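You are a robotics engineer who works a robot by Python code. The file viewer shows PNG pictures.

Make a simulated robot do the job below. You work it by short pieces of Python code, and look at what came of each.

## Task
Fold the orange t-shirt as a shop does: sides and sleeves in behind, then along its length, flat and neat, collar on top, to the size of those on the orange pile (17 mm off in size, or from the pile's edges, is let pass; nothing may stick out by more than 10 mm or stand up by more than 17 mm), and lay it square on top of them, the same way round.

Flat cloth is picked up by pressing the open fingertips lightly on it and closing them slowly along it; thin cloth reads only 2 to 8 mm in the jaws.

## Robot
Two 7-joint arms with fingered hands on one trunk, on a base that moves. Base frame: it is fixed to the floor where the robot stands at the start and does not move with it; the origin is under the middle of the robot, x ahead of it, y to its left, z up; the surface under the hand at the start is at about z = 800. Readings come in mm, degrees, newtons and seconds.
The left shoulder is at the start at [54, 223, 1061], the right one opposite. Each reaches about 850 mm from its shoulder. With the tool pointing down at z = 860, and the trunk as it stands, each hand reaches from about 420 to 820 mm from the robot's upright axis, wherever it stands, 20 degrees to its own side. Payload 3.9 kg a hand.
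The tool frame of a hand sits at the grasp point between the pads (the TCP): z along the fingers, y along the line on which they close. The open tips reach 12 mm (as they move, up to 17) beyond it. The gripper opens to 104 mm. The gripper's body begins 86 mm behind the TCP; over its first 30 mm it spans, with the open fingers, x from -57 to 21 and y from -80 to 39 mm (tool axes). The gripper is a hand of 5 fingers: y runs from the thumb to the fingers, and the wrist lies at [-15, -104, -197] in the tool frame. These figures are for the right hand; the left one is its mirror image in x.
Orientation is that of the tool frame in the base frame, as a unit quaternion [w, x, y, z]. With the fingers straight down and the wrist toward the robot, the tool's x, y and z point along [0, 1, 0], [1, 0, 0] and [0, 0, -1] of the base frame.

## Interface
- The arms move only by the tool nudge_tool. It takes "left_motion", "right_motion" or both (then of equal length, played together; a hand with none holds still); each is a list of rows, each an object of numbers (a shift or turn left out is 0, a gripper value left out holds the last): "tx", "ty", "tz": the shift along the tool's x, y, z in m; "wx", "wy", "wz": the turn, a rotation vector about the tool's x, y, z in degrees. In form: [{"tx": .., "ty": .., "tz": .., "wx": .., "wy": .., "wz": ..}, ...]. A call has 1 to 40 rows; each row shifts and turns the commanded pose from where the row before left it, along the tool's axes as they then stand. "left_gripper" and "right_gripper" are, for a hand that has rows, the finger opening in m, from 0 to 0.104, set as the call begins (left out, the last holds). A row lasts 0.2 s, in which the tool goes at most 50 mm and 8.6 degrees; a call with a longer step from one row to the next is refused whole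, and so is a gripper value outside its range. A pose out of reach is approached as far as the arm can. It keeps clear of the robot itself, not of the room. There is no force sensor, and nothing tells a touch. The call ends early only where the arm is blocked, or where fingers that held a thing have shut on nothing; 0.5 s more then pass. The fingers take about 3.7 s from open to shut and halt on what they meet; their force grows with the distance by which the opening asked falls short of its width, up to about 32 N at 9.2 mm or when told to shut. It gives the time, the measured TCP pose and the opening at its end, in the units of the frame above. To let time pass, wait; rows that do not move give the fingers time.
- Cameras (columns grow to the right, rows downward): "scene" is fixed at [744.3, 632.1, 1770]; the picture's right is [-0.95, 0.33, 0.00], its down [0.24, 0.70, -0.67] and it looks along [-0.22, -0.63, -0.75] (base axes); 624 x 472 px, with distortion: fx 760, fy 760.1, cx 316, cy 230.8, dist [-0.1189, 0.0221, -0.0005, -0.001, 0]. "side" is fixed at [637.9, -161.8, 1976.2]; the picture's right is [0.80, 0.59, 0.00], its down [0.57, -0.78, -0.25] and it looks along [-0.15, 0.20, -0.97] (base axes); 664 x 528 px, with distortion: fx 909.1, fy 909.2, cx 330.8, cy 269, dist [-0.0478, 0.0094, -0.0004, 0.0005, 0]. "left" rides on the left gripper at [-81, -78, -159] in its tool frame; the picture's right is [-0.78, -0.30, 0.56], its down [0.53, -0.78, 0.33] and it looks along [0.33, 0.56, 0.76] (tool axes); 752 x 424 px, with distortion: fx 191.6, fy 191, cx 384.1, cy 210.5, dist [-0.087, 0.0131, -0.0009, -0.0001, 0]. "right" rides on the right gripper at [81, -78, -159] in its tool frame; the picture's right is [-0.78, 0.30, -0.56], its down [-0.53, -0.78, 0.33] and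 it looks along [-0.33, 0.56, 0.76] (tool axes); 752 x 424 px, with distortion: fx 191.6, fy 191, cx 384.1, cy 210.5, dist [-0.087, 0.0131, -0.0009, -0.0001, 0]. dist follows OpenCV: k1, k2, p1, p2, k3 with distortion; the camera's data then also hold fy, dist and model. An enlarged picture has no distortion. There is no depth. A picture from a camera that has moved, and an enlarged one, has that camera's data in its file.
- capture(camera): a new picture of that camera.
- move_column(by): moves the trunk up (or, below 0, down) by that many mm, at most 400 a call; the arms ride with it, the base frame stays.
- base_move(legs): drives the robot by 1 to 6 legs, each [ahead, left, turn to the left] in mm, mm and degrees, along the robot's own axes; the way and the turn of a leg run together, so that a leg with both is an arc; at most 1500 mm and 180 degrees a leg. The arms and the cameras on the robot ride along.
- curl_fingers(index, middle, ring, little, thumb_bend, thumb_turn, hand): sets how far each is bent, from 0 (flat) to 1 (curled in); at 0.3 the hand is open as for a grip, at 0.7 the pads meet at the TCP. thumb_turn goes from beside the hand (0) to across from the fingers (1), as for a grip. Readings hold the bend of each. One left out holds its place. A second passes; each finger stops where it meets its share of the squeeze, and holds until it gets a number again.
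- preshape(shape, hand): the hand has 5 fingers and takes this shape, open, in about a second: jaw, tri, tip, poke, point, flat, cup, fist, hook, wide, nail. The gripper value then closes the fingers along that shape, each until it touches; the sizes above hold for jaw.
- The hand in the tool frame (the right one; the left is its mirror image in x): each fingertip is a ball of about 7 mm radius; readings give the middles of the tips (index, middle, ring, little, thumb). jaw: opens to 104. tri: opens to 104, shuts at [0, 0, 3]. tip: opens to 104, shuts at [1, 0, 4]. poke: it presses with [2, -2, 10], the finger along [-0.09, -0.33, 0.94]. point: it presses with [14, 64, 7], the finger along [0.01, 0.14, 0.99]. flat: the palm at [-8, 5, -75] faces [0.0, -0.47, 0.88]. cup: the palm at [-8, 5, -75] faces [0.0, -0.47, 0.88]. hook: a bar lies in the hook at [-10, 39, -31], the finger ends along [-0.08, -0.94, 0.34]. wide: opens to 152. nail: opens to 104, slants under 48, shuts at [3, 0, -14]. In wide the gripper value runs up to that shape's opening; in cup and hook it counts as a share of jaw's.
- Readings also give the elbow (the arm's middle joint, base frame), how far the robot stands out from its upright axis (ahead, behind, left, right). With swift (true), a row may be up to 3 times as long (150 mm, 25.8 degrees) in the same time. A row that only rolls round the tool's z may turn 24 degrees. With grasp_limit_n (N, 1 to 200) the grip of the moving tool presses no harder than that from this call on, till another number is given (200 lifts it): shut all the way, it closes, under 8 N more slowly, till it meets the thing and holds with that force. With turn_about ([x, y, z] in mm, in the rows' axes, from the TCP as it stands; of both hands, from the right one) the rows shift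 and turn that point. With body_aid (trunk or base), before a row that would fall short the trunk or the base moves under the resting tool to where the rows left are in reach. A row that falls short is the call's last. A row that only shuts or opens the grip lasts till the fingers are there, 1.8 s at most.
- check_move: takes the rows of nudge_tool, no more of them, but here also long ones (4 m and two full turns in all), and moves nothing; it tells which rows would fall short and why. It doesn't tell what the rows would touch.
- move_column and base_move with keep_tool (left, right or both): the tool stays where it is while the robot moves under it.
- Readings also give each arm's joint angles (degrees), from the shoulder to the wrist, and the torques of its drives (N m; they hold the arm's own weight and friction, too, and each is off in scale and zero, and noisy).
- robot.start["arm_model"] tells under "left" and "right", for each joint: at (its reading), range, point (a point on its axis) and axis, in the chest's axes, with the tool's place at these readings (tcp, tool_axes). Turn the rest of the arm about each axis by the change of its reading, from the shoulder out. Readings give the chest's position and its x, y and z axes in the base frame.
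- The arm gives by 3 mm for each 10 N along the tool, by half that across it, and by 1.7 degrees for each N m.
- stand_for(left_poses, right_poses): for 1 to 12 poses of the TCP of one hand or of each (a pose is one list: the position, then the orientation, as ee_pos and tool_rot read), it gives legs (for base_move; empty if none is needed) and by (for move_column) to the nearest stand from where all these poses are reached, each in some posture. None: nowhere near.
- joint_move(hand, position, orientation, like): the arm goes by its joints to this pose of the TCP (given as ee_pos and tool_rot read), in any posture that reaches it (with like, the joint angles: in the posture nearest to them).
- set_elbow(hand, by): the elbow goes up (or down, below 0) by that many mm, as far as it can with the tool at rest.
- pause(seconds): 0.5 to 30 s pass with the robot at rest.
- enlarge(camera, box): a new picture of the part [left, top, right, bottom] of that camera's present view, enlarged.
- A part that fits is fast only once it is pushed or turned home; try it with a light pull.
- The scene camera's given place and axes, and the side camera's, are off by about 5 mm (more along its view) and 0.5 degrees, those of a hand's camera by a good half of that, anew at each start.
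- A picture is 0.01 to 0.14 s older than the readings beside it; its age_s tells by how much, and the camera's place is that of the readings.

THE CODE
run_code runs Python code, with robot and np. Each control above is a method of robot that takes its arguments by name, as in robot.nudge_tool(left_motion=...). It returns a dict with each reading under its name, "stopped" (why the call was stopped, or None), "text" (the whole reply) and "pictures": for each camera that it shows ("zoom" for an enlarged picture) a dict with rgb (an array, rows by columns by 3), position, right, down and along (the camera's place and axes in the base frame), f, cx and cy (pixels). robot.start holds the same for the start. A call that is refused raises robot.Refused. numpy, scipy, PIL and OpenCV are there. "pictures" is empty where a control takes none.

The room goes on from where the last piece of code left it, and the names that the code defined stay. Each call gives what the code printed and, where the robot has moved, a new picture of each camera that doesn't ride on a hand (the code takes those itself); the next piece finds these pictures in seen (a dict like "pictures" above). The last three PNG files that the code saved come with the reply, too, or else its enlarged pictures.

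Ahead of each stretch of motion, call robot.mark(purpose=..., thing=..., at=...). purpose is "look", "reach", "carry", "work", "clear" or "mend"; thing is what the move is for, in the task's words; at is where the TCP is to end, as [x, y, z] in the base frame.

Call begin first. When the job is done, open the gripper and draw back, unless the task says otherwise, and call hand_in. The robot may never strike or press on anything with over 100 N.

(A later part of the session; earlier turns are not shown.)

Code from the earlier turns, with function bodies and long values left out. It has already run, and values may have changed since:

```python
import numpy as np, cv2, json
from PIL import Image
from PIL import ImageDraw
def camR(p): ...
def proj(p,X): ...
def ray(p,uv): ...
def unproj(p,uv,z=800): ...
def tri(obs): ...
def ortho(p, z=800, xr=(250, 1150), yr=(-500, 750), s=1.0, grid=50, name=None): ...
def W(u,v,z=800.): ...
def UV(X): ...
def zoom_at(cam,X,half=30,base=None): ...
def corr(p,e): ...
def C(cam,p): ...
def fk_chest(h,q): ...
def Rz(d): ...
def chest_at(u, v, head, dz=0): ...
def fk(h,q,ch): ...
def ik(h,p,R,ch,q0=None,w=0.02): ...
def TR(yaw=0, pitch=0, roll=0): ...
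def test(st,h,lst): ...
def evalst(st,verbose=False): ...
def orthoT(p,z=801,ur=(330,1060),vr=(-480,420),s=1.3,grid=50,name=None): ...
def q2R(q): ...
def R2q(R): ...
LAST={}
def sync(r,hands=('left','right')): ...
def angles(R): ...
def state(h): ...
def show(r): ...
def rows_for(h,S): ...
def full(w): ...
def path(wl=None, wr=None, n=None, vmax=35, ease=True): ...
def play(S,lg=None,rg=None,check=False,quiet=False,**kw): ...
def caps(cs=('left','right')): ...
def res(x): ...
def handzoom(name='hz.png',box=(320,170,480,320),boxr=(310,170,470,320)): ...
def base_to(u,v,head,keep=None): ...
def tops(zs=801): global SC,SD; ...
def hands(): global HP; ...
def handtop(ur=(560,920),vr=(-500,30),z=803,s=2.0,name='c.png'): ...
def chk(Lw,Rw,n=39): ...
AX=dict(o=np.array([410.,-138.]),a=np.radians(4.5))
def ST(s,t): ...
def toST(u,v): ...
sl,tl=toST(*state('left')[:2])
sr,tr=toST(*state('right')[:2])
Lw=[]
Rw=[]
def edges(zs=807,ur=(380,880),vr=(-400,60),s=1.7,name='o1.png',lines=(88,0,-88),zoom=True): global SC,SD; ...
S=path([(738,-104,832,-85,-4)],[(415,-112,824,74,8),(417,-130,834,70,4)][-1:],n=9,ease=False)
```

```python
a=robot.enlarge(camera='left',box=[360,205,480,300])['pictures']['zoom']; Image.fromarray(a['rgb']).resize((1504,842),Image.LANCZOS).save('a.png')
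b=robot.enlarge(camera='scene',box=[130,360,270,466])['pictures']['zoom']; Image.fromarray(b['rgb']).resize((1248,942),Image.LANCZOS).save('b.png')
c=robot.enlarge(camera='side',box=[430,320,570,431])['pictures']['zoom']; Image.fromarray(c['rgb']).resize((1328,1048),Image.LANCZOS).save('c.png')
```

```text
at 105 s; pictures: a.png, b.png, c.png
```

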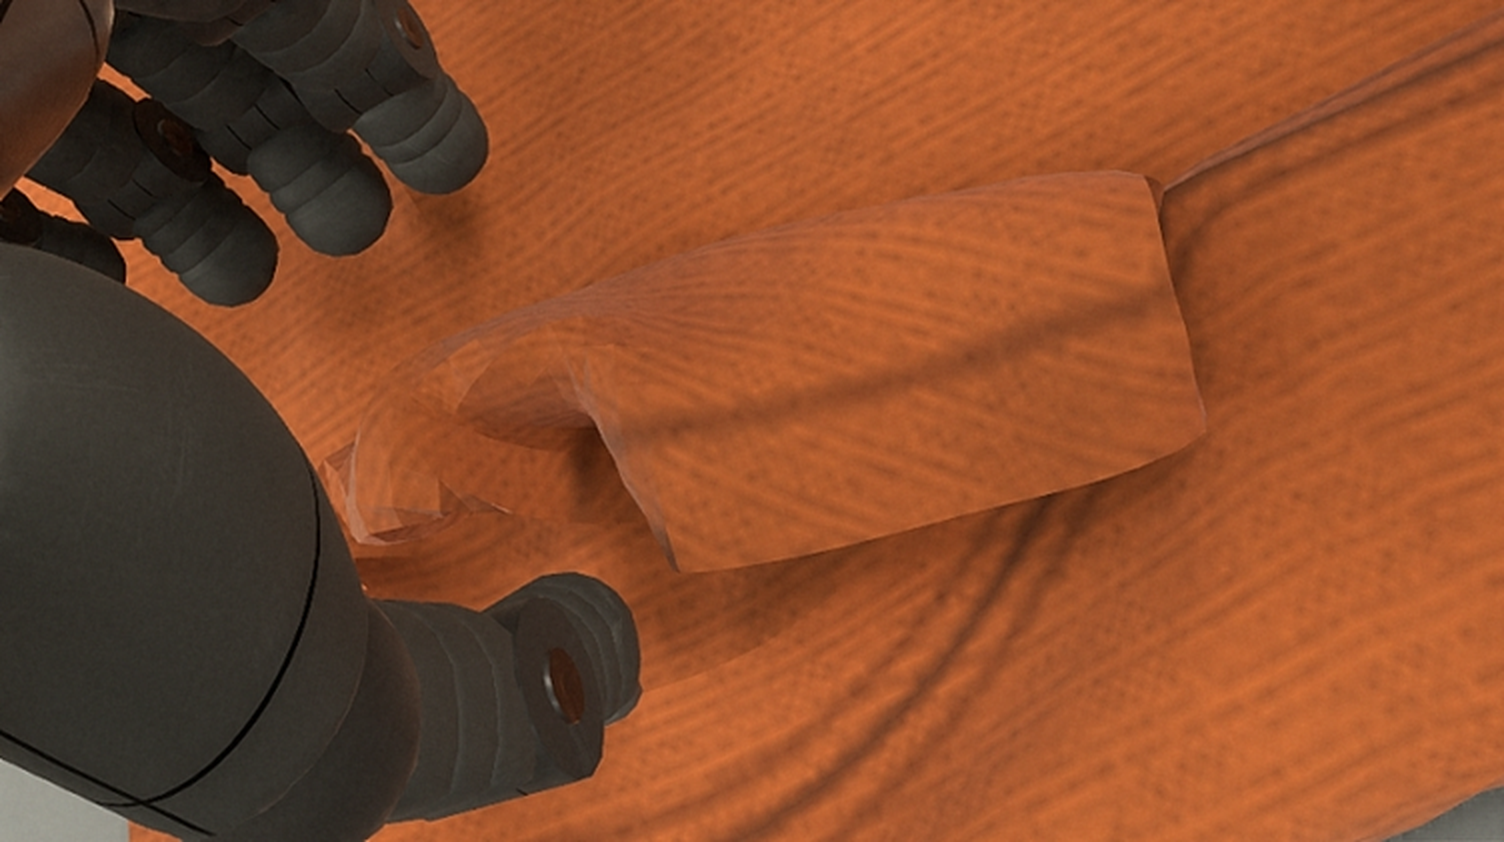

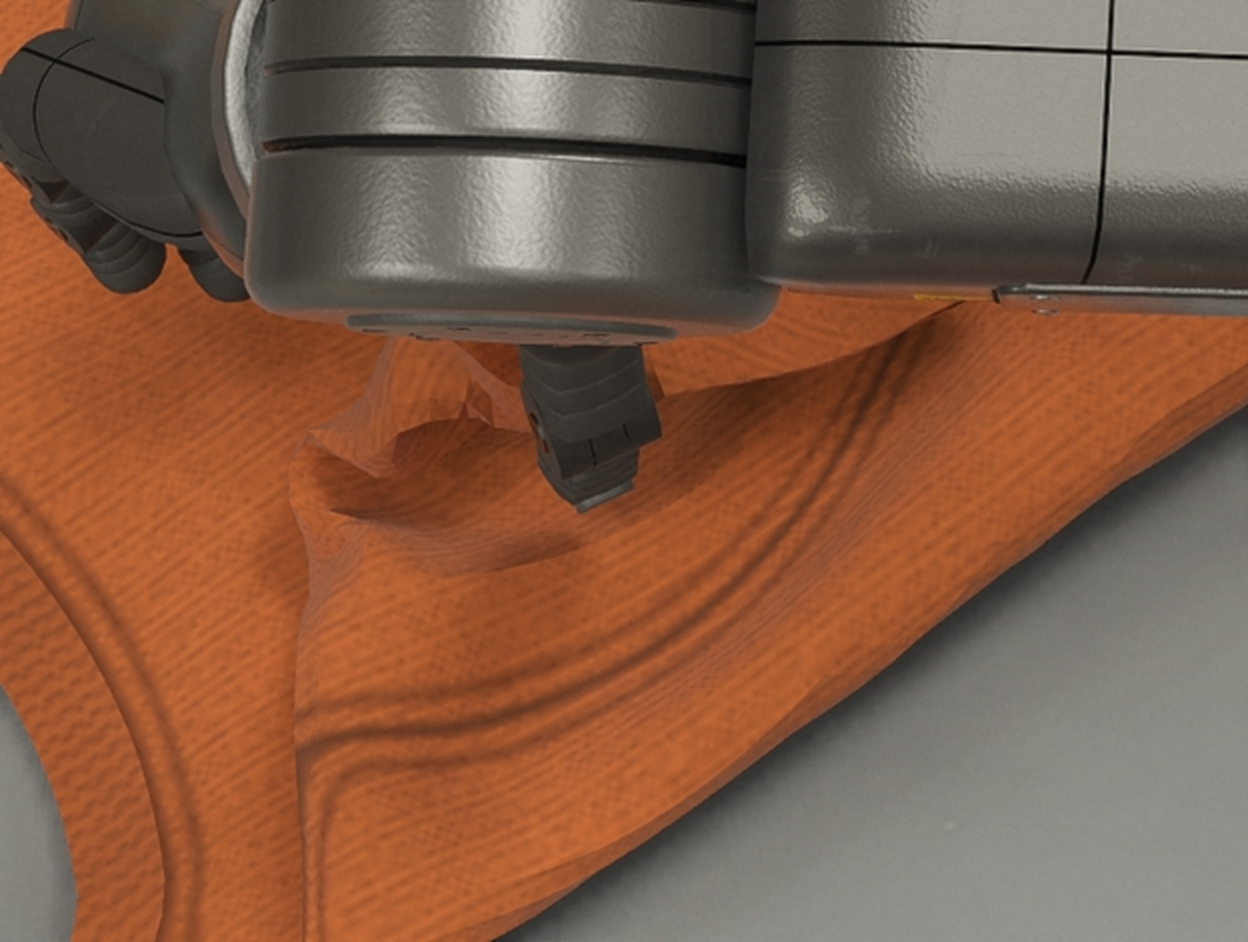

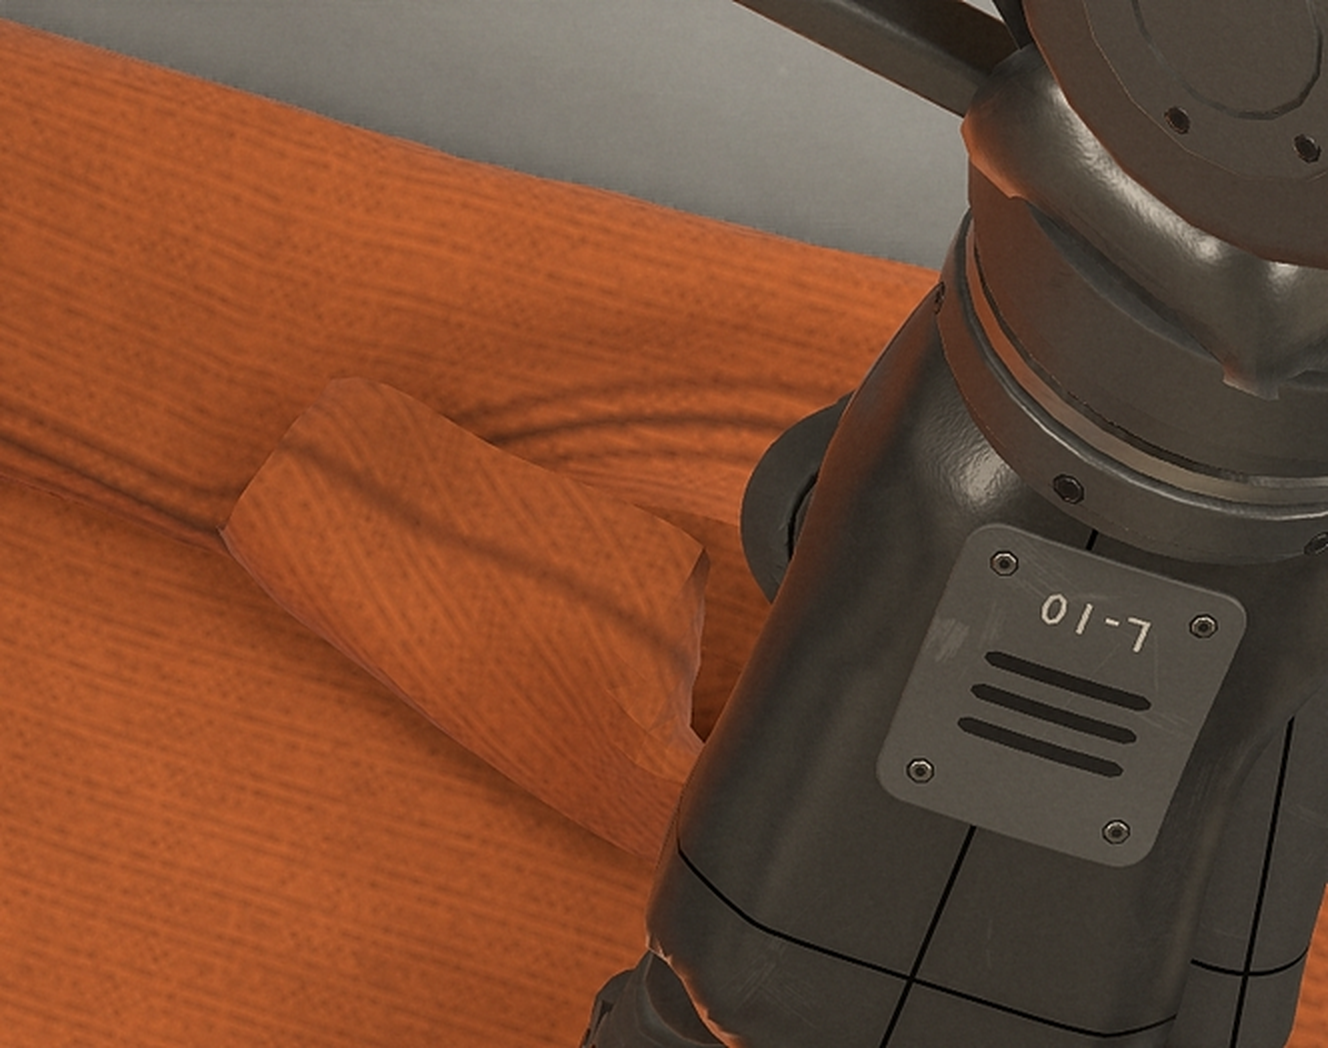

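```python
A_=C('left',a);B_=C('scene',b);C_=C('side',c)
for n_,o in [('edge far',[(A_,(678/2,572/2)),(C_,(706/2,551/2))]),('edge near',[(A_,(1207/2,437/2)),(C_,(333/2,378/2))]),('crest near',[(A_,(1150/2,177/2)),(C_,(221/2,530/2))]),('tipcrumple',[(A_,(440/2,481/2)),(B_,(468/2,412/2))]),('far crest',[(A_,(358/2,542/2)),(B_,(380/2,476/2))]),('seam',[(A_,(1020/2,545/2)),(C_,(500/2,443/2))])]:
    X,e=tri(o); print(n_,UV(X),e)
```

```text
edge far [723.1 -72.3 828.6] [array([-0.3,  0.3]), array([-0.4,  0. ])]
edge near [669.1 -67.5 817.1] [array([-0.3,  0. ]), array([-0.3, -0.2])]
crest near [662.3 -93.2 818.2] [array([-0.8,  0.2]), array([-0.6, -0.3])]
tipcrumple [749.7 -91.7 824.7] [array([4.7, 4.5]), array([-3.6, -3.6])]
far crest [765.9 -90.4 821.2] [array([3., 3.]), array([-2.5, -2.7])]
seam [693.7 -65.  806. ] [array([-2.9,  2.5]), array([-3.2, -0.1])]
at 105 s; pictures: none, as the robot has not moved
```

```python
def tcp_for(tip_tool,target,yaw,pitch,roll=0):
    d=UV(TR(yaw,pitch,roll)@np.array(tip_tool,float)); return (*(np.array(target,float)-d),yaw,pitch,roll)
th_=LAST['r']['left_fingertips'][4]
robot.mark(purpose='mend',thing='orange t-shirt, left cuff turned back',at=W(735,-195,826).round().tolist())
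Lw=[tcp_for(th_,p,-85,pt) for p,pt in [((726,-57,830),3),((717,-56,818),8),((718,-78,818),8),((721,-98,824),8),((725,-120,826),8),((730,-145,819),8),((733,-168,818),8)]]
Rw=[(420,-150,850,68,3),(424,-175,856,67,2),(428,-205,858,66,1),(431,-230,858,65,0),(434,-255,856,64,0),(436,-275,853,63,0),(437,-282,850,62,0)]
print(np.array(Lw))
if chk(Lw,Rw):
    S=path(Lw,Rw,n=20)
    r=play(S); edges(); _=handzoom(box=(330,150,530,350))
```

```text
[[ 729.6  -89.2  834.4  -85.     3.     0. ]
 [ 720.6  -87.7  825.2  -85.     8.     0. ]
 [ 721.6 -109.7  825.2  -85.     8.     0. ]
 [ 724.6 -129.7  831.2  -85.     8.     0. ]
 [ 728.6 -151.7  833.2  -85.     8.     0. ]
 [ 733.6 -176.7  826.2  -85.     8.     0. ]
 [ 736.6 -199.7  825.2  -85.     8.     0. ]]
every row is in reach
t 109.7 stopped None
left uv [ 736.8 -199.8  825.5] ang [-85.1   7.8   0.2] dcmd [ 0.3 -0.1  0.3] w 48.5
   q [ 83.4  31.7 -69.   60.  107.8 -65.6 -55.3] tq [17.05, -0.44, 6.4, 2.64, 0.66, 0.61, 0.07] elb [483.5  95.1 992. ]
   tips [[-6.4, 31.8, 4.4], [11.0, 32.1, 4.0], [27.1, 32.0, 0.5], [41.8, 35.5, -13.7], [-0.8, -32.6, 2.7]] bend [0.51, 0.51, 0.51, 0.51, 0.52, 1.0]
right uv [ 436.7 -283.2  849.5] ang [62.1 -0.   0.2] dcmd [-0.3 -1.2 -0.5] w 37.0
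   q [  98.4   37.8  -92.4  128.  -104.6   53.  -158.5] tq [7.81, 0.17, 6.43, 0.56, -0.37, -0.66, -0.02] elb [ 322.3 -675.4 1059. ]
   tips [[6.1, 24.9, 4.8], [-11.3, 25.0, 3.8], [-28.6, 25.2, 0.7], [-41.8, 27.6, -11.7], [0.0, -25.9, 2.6]] bend [0.56, 0.56, 0.56, 0.56, 0.55, 1.0]
at 110 s; pictures: scene, side, o1.png, hz.png
```

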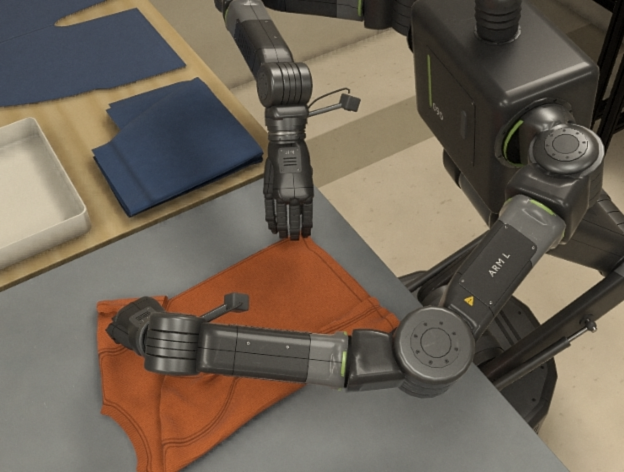

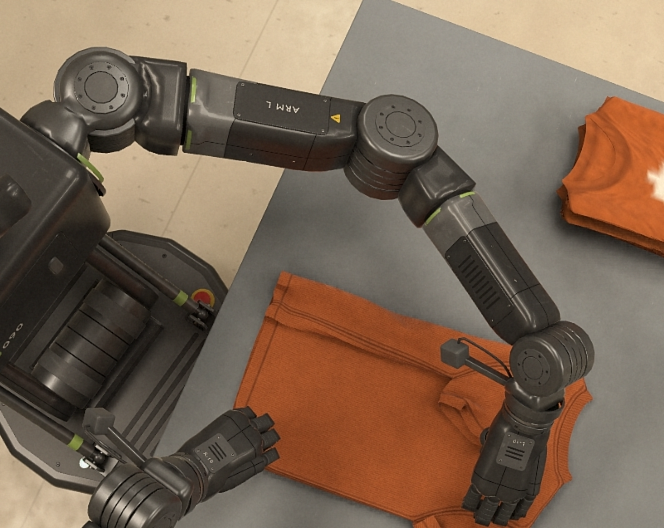

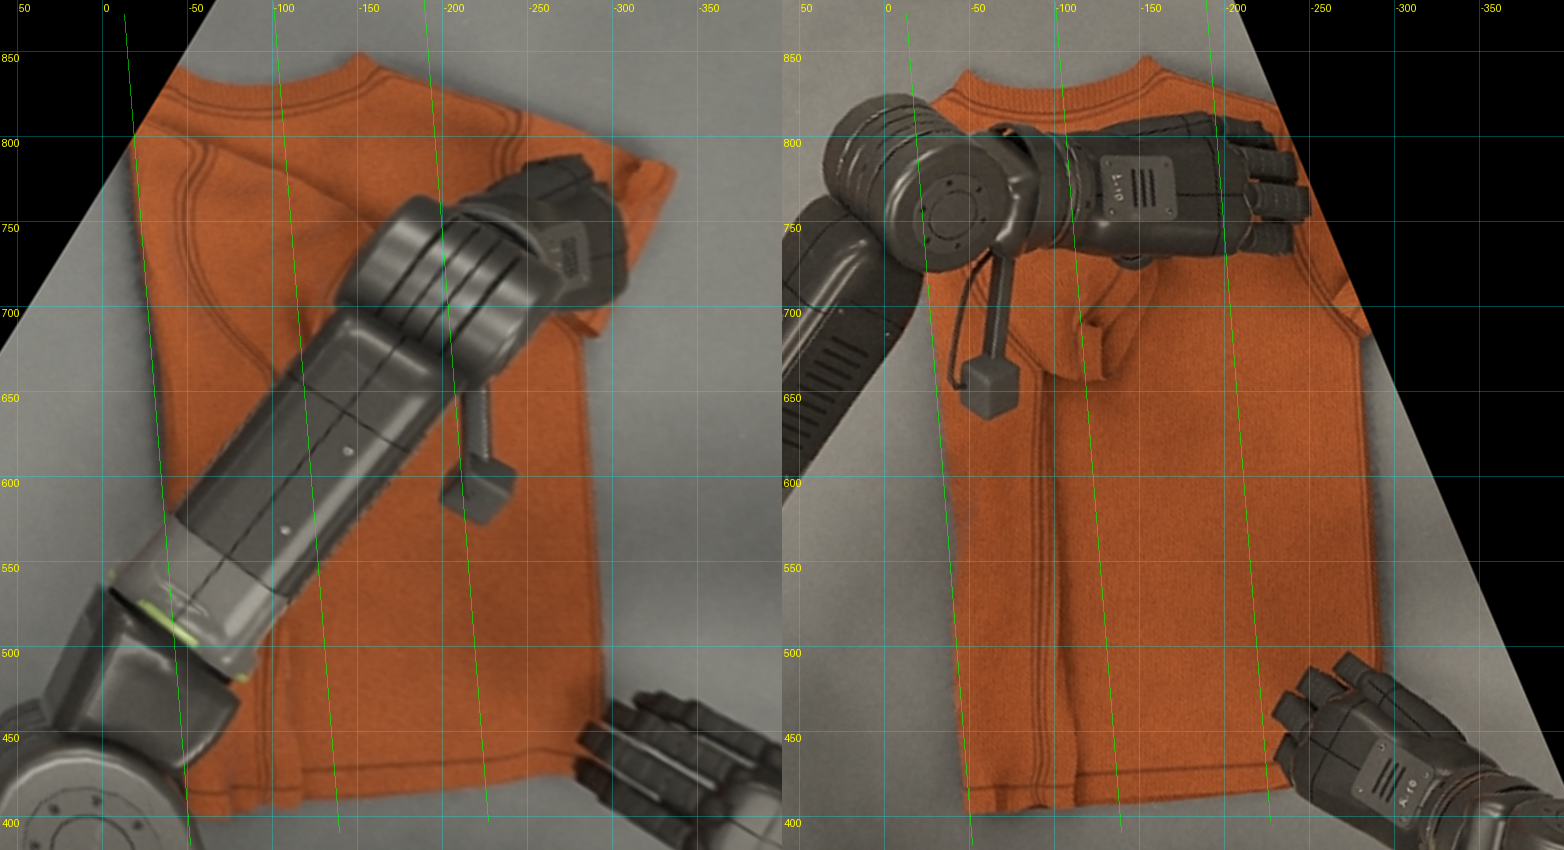

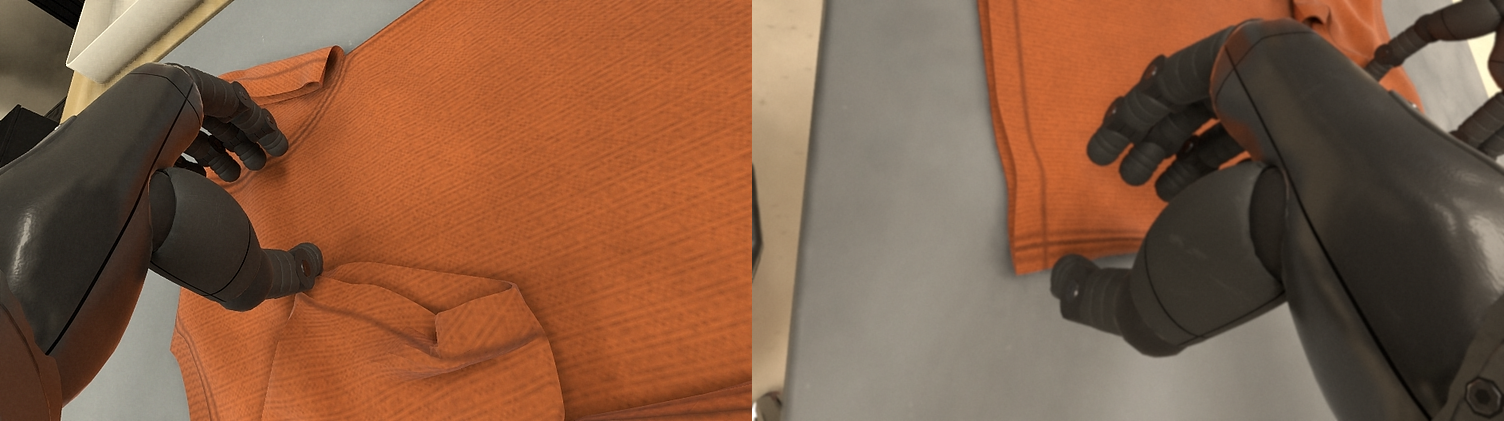

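```python
a=robot.enlarge(camera='left',box=[360,150,520,340])['pictures']['zoom']; Image.fromarray(a['rgb']).resize((1504,842),Image.LANCZOS).save('a.png')
b=robot.enlarge(camera='scene',box=[80,270,200,360])['pictures']['zoom']; Image.fromarray(b['rgb']).resize((1248,942),Image.LANCZOS).save('b.png')
c=robot.enlarge(camera='side',box=[400,350,540,528])['pictures']['zoom']; Image.fromarray(c['rgb']).resize((1328,1048),Image.LANCZOS).save('c.png')
```

```text
at 110 s; pictures: a.png, b.png, c.png
```

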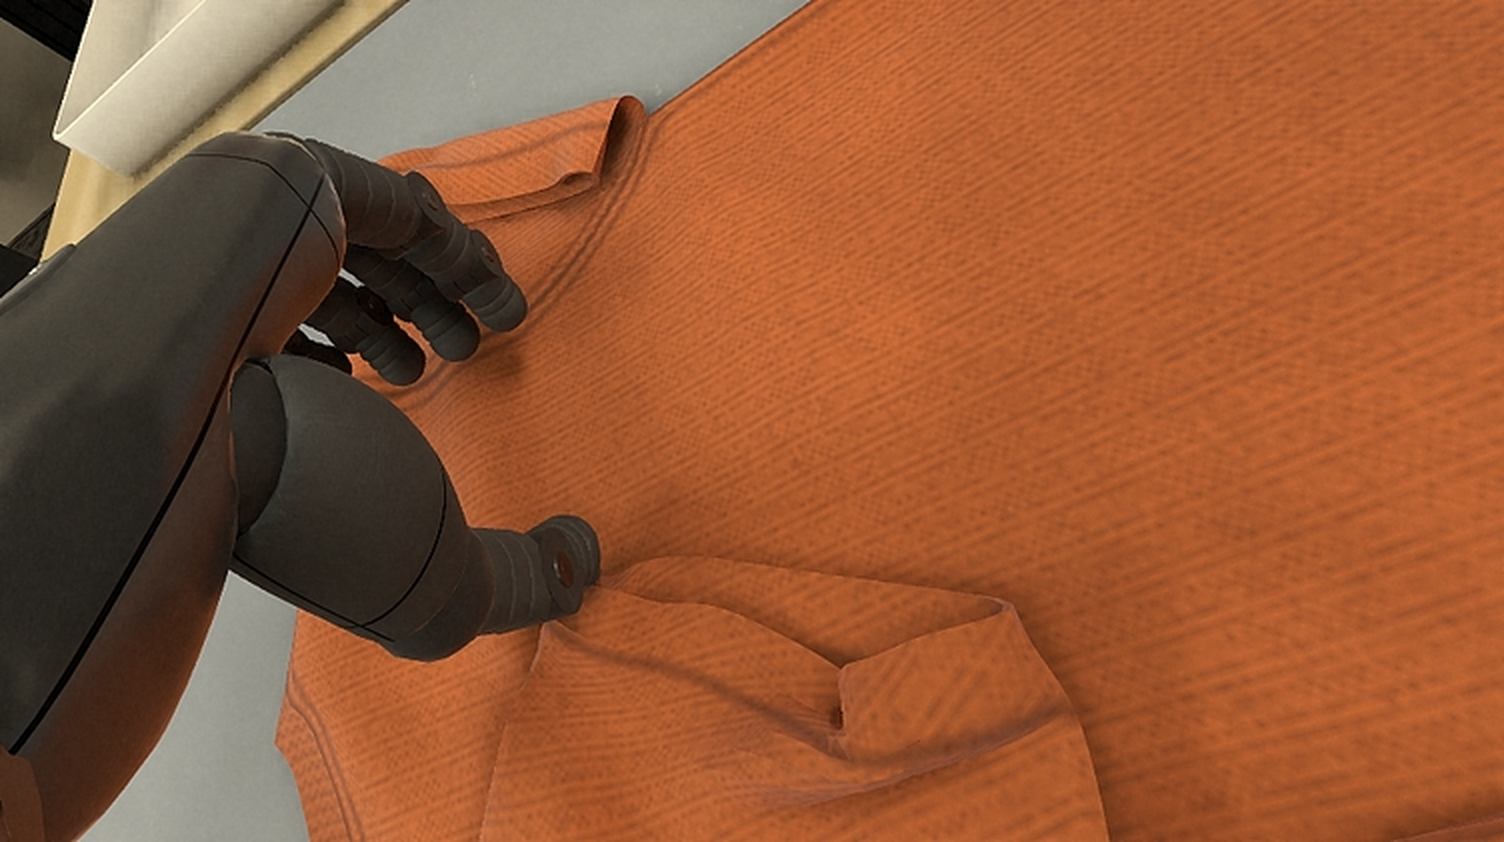

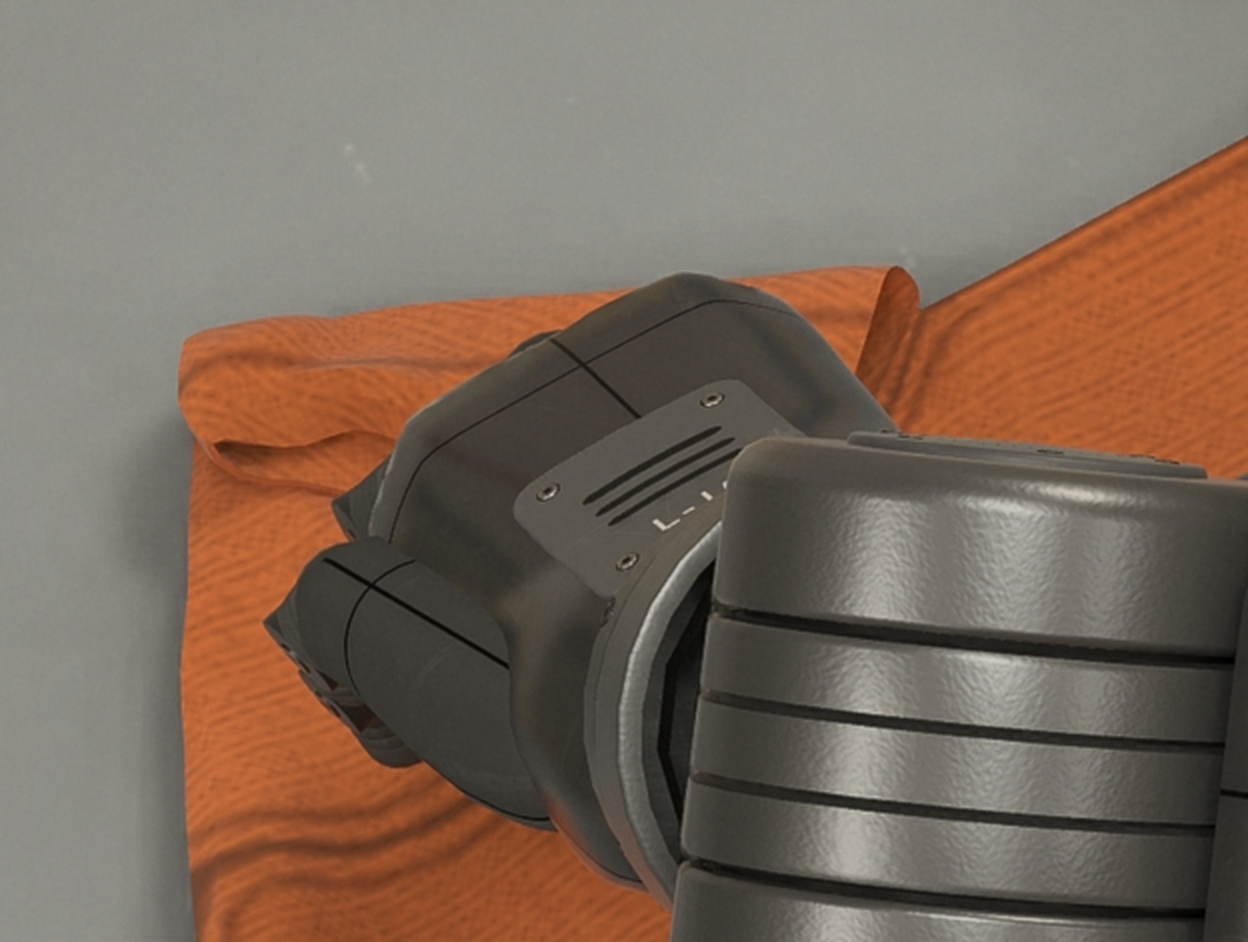

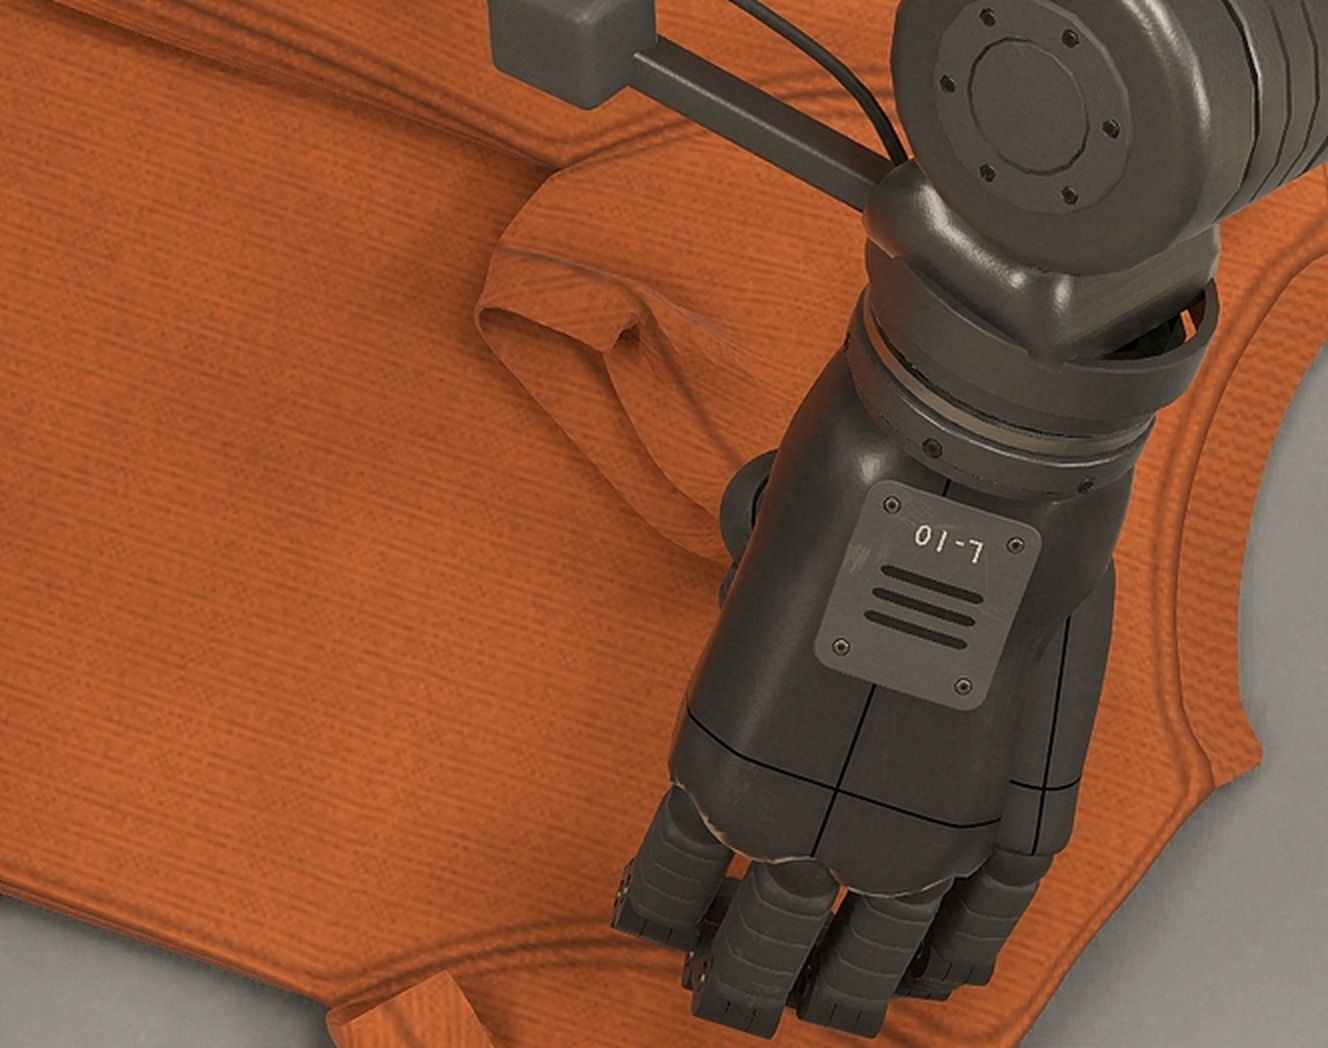

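```python
A_=C('left',a);B_=C('scene',b);C_=C('side',c)
for n_,o in [('pucker edge',[(A_,(842/2,667/2)),(C_,(613/2,349/2))]),('pucker top',[(A_,(843/2,728/2)),(C_,(638/2,316/2))]),('cuff corner',[(A_,(1008/2,603/2)),(C_,(480/2,318/2))]),('armpit',[(A_,(1108/2,841/2)),(C_,(555/2,172/2))]),
  ('R cuff edge near',[(A_,(597/2,182/2)),(C_,(447/2,970/2))]),('R crest near',[(A_,(622/2,97/2)),(B_,(892/2,267/2)),(C_,(335/2,1028/2))])]:
    X,e=tri(o); print(n_,UV(X),e)
for z in(805,812,820): print(z,'R tip edge',UV(unproj(B_,(212/2,445/2),z)),'crest far',UV(unproj(B_,(183/2,345/2),z)),'edge mid',UV(unproj(B_,(390/2,455/2),z)))
orthoT(B_,z=812,ur=(660,840),vr=(-380,-200),s=4,grid=20,name='o1.png')
```

```text
pucker edge [ 686.5 -129.1  817.9] [array([-2.6,  2.8]), array([-3. ,  0.3])]
pucker top [ 689.1 -120.6  819.9] [array([-1.7,  2.5]), array([-2.2,  0.5])]
cuff corner [ 658.1 -132.8  813. ] [array([-2.5,  0.7]), array([-1.7, -0.7])]
armpit [ 658.8 -102.9  847.7] [array([-6.3,  2.1]), array([-3.2, -0.9])]
R cuff edge near [ 702.3 -263.9  812.2] [array([ 0.1, -0.1]), array([0.2, 0. ])]
R crest near [ 684.7 -284.1  816.7] [array([ 1. , -0.8]), array([-0.9, -0.2]), array([ 1.1, -0. ])]
805 R tip edge [ 784.1 -317.2  805. ] crest far [ 780.9 -337.4  805. ] edge mid [ 761.9 -301.   805. ]
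812 R tip edge [ 784.7 -311.7  812. ] crest far [ 781.5 -331.8  812. ] edge mid [ 762.6 -295.6  812. ]
820 R tip edge [ 785.4 -305.4  820. ] crest far [ 782.2 -325.3  820. ] edge mid [ 763.5 -289.4  820. ]
at 110 s; pictures: o1.png
```

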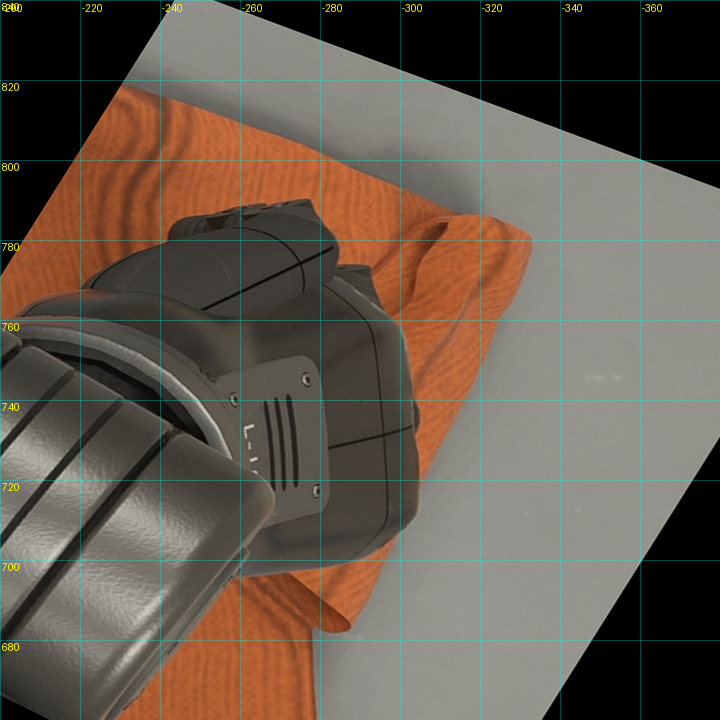

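```python
for yaw,pt,u_,v_ in [(-95,3,750,-300),(-88,3,750,-300),(-82,3,750,-300),(-88,6,755,-302),(-78,3,755,-302)]:
    print(yaw,pt,u_,v_,end=': '); chk([(745,-230,850,yaw,pt),(u_,v_,845,yaw,pt),(u_,v_,813,yaw,pt),(u_,v_-25,850,yaw,pt)],None,n=12)
for yaw in (62,66,70):
    print(yaw,end=': '); chk(None,[(438,-283,813,yaw,2),(436,-240,855,yaw+5,0),(432,-185,822,yaw+10,0)],n=12)
HP=caps()
orthoT(C('right',HP['right']),z=803,ur=(380,520),vr=(-340,-180),s=5,grid=20,name='o1.png')
```

```text
-95 3 750 -300: every row is in reach
-88 3 750 -300: every row is in reach
-82 3 750 -300: every row is in reach
-88 6 755 -302: every row is in reach
-78 3 755 -302: every row is in reach
62: every row is in reach
66: every row is in reach
70: every row is in reach
at 110 s; pictures: scene, side, o1.png
```

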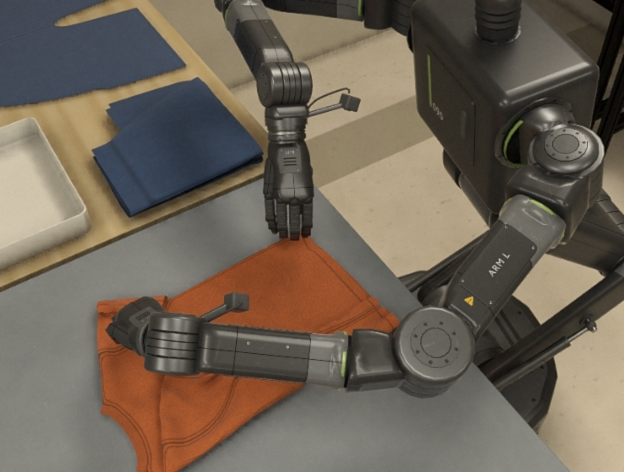

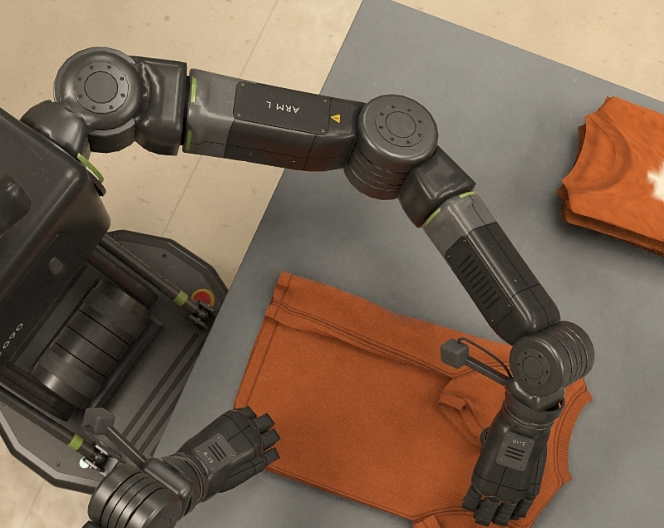

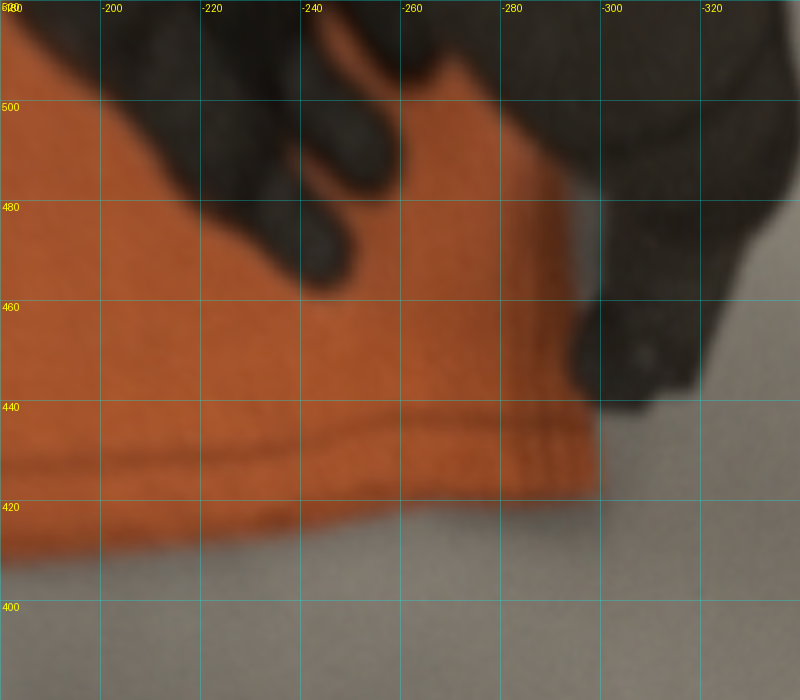

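```python
robot.mark(purpose='reach',thing='orange t-shirt, right sleeve and hem corner',at=W(751,-304,814).round().tolist())
Lw=[(741,-225,848,-88,6),(750,-295,850,-98,1),(751,-304,832,-100,0)]
Rw=[(437,-283,846,64,2),(438,-284,838,67,4),(438,-284.5,826,68,4.5)]
if chk(Lw+[(751,-304,813,-100,0)],Rw+[(438,-284.5,812,68,4.5)]):
    r=play(path(Lw,Rw,vmax=22),lg=36,rg=25); hz=handzoom()
    A=orthoT(C('left',hz[0]),z=810,ur=(680,840),vr=(-380,-220),s=4,grid=20); SC=C('scene',robot.enlarge(camera='scene',box=[80,270,200,360])['pictures']['zoom']); B=orthoT(SC,z=810,ur=(680,840),vr=(-380,-220),s=4,grid=20)
    Image.fromarray(np.hstack([np.array(A),np.array(B)])).save('c.png')
```

```text
left hand would fall short: row 31, 34 (row 31: joint 4 at its end (1 is at the shoulder); short by 5.0 mm and 1.0 degrees; the last pose is in reach with the trunk moved by -150.0 mm; with body_aid the robot looks for a place from which the rows are in reach)
at 110 s; pictures: scene, side
```

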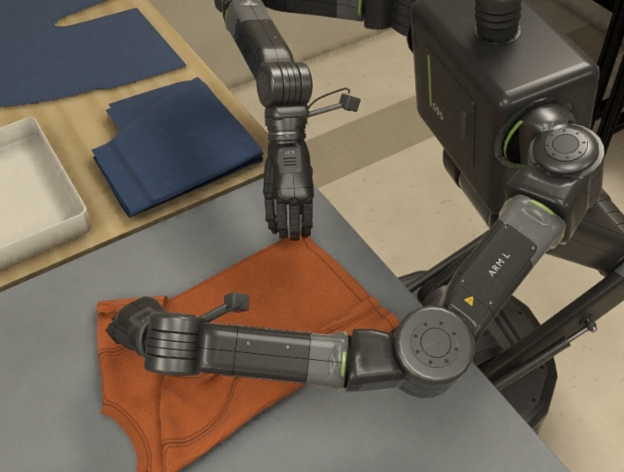

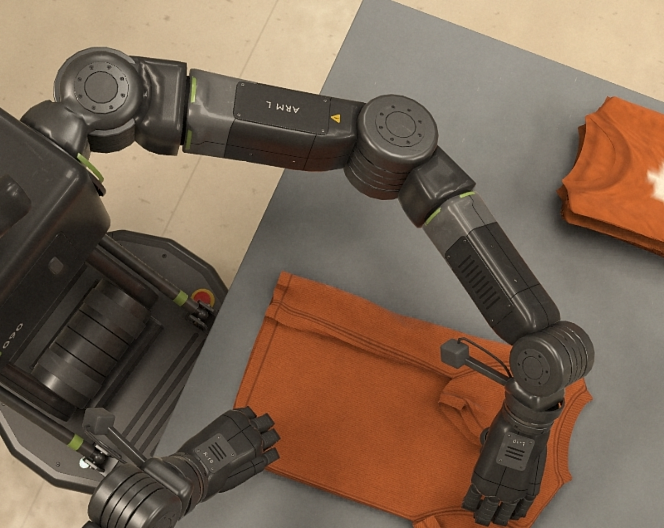

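```python
Lw=[(741,-225,848,-86,6),(749,-295,850,-89,1),(750,-303,832,-90,0)]
Rw=[(437,-283,846,64,2),(438,-284,838,67,4),(438,-284.5,826,68,4.5)]
if chk(Lw+[(750,-303,813,-90,0)],Rw+[(438,-284.5,812,68,4.5)]):
    r=play(path(Lw,Rw,vmax=22),lg=36,rg=25); hz=handzoom()
    A=orthoT(C('left',hz[0]),z=810,ur=(680,840),vr=(-380,-220),s=4,grid=20); SC=C('scene',robot.enlarge(camera='scene',box=[80,270,200,360])['pictures']['zoom']); B=orthoT(SC,z=810,ur=(680,840),vr=(-380,-220),s=4,grid=20)
    Image.fromarray(np.hstack([np.array(A),np.array(B)])).save('c.png')
```

```text
every row is in reach
t 112.7 stopped None
left uv [ 750.1 -303.4  831.8] ang [-90.2  -0.2   0.3] dcmd [ 0.1 -0.4 -0.2] w 36.6
   q [ 91.5   7.6 -73.2  32.5 103.9 -71.9 -60.1] tq [18.75, -0.42, 3.87, 2.82, 0.62, 0.37, 0.11] elb [ 502.5  -42.9 1026. ]
   tips [[-5.5, 25.6, 3.7], [11.1, 25.1, 3.6], [27.1, 25.1, 0.2], [42.1, 28.5, -13.2], [0.0, -26.2, 3.3]] bend [0.56, 0.56, 0.56, 0.56, 0.56, 1.0]
right uv [ 437.9 -285.3  825. ] ang [68.3  4.4 -0.1] dcmd [-0.1 -0.8 -1. ] w 24.8
   q [  93.4   40.9  -93.8  126.8 -104.2   45.6 -170.4] tq [7.58, -0.09, 6.21, 1.4, -0.29, -0.7, 0.0] elb [ 308.1 -687.5 1036. ]
   tips [[6.3, 18.9, 4.3], [-11.5, 19.8, 4.1], [-27.4, 20.4, -0.6], [-40.7, 22.7, -11.9], [-0.3, -21.2, 2.8]] bend [0.61, 0.6, 0.6, 0.6, 0.61, 1.0]
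at 113 s; pictures: scene, side, hz.png, c.png
```

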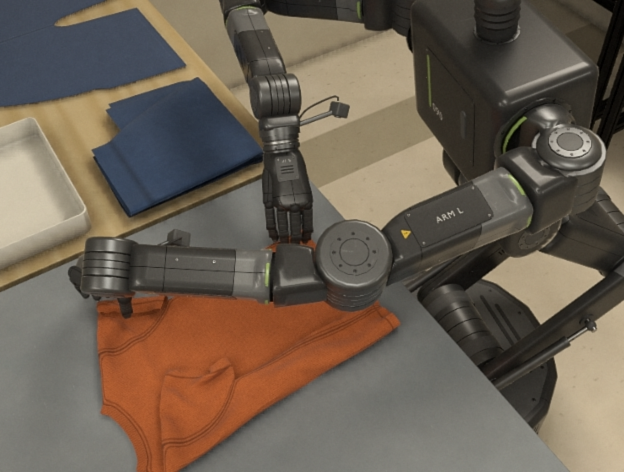

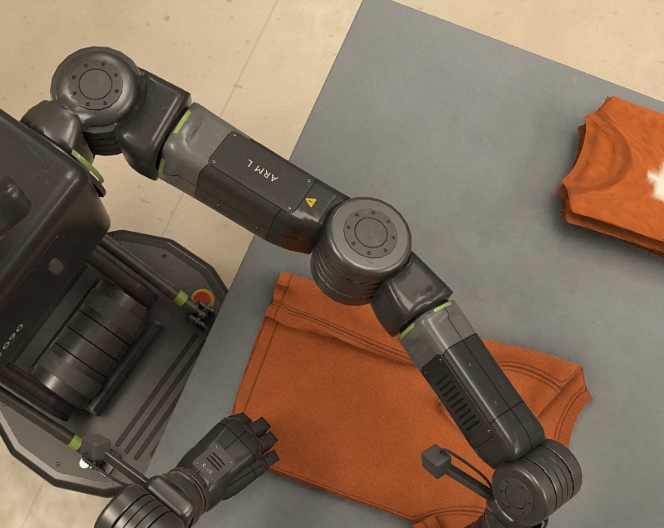

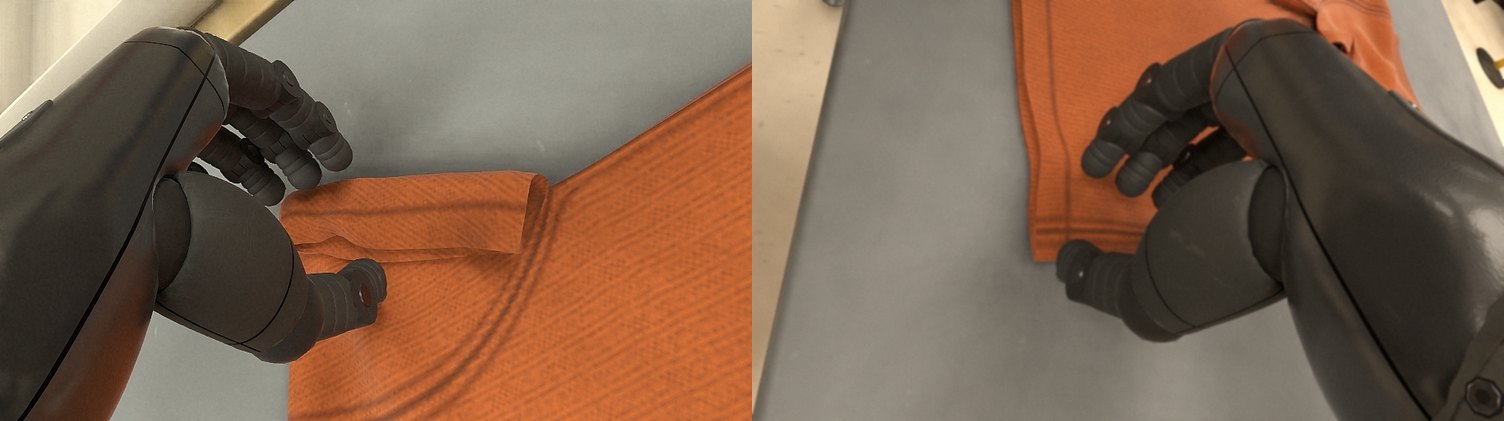

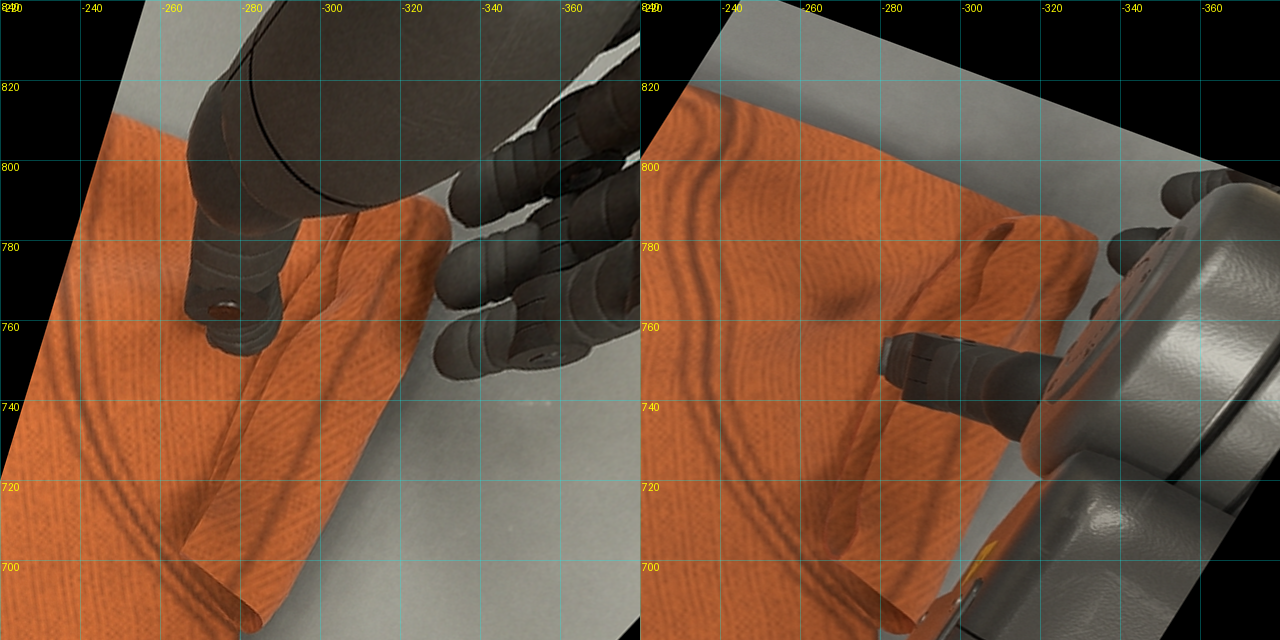

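```python
r=play(path([(743,-301,828,-92,0),(743,-301,812,-92,0)],[(438,-284,822,68,4.5),(438,-284,810.5,68,4.5)],n=7),lg=46)
_=handzoom('a.png')
```

```text
t 114.3 stopped None
left uv [ 742.4 -301.3  813.1] ang [-92.1  -0.3   0.1] dcmd [-0.6 -0.3  1.1] w 45.5
   q [ 89.3   8.5 -72.8  34.3 103.4 -71.5 -61.7] tq [18.69, -1.08, 4.05, 2.76, 0.59, 0.44, 0.09] elb [ 501.7  -37.6 1014. ]
   tips [[-5.6, 30.1, 4.4], [10.5, 30.0, 3.6], [26.6, 30.9, -0.8], [42.3, 33.5, -13.0], [0.0, -30.9, 3.3]] bend [0.53, 0.52, 0.52, 0.53, 0.52, 1.0]
right uv [ 438.3 -284.6  813.9] ang [68.3  4.5 -0.2] dcmd [ 0.3 -0.6  3.4] w 25.1
   q [  92.    40.6  -94.5  126.2 -106.1   44.9 -170.4] tq [6.18, -0.25, 3.77, 0.31, -0.19, -0.19, -0.24] elb [ 308.6 -685.6 1029. ]
   tips [[6.3, 18.9, 4.3], [-11.5, 19.8, 4.1], [-27.4, 20.4, -0.6], [-40.7, 22.7, -11.9], [-0.6, -21.6, 2.3]] bend [0.61, 0.6, 0.6, 0.6, 0.61, 1.0]
at 114 s; pictures: scene, side, a.png
```

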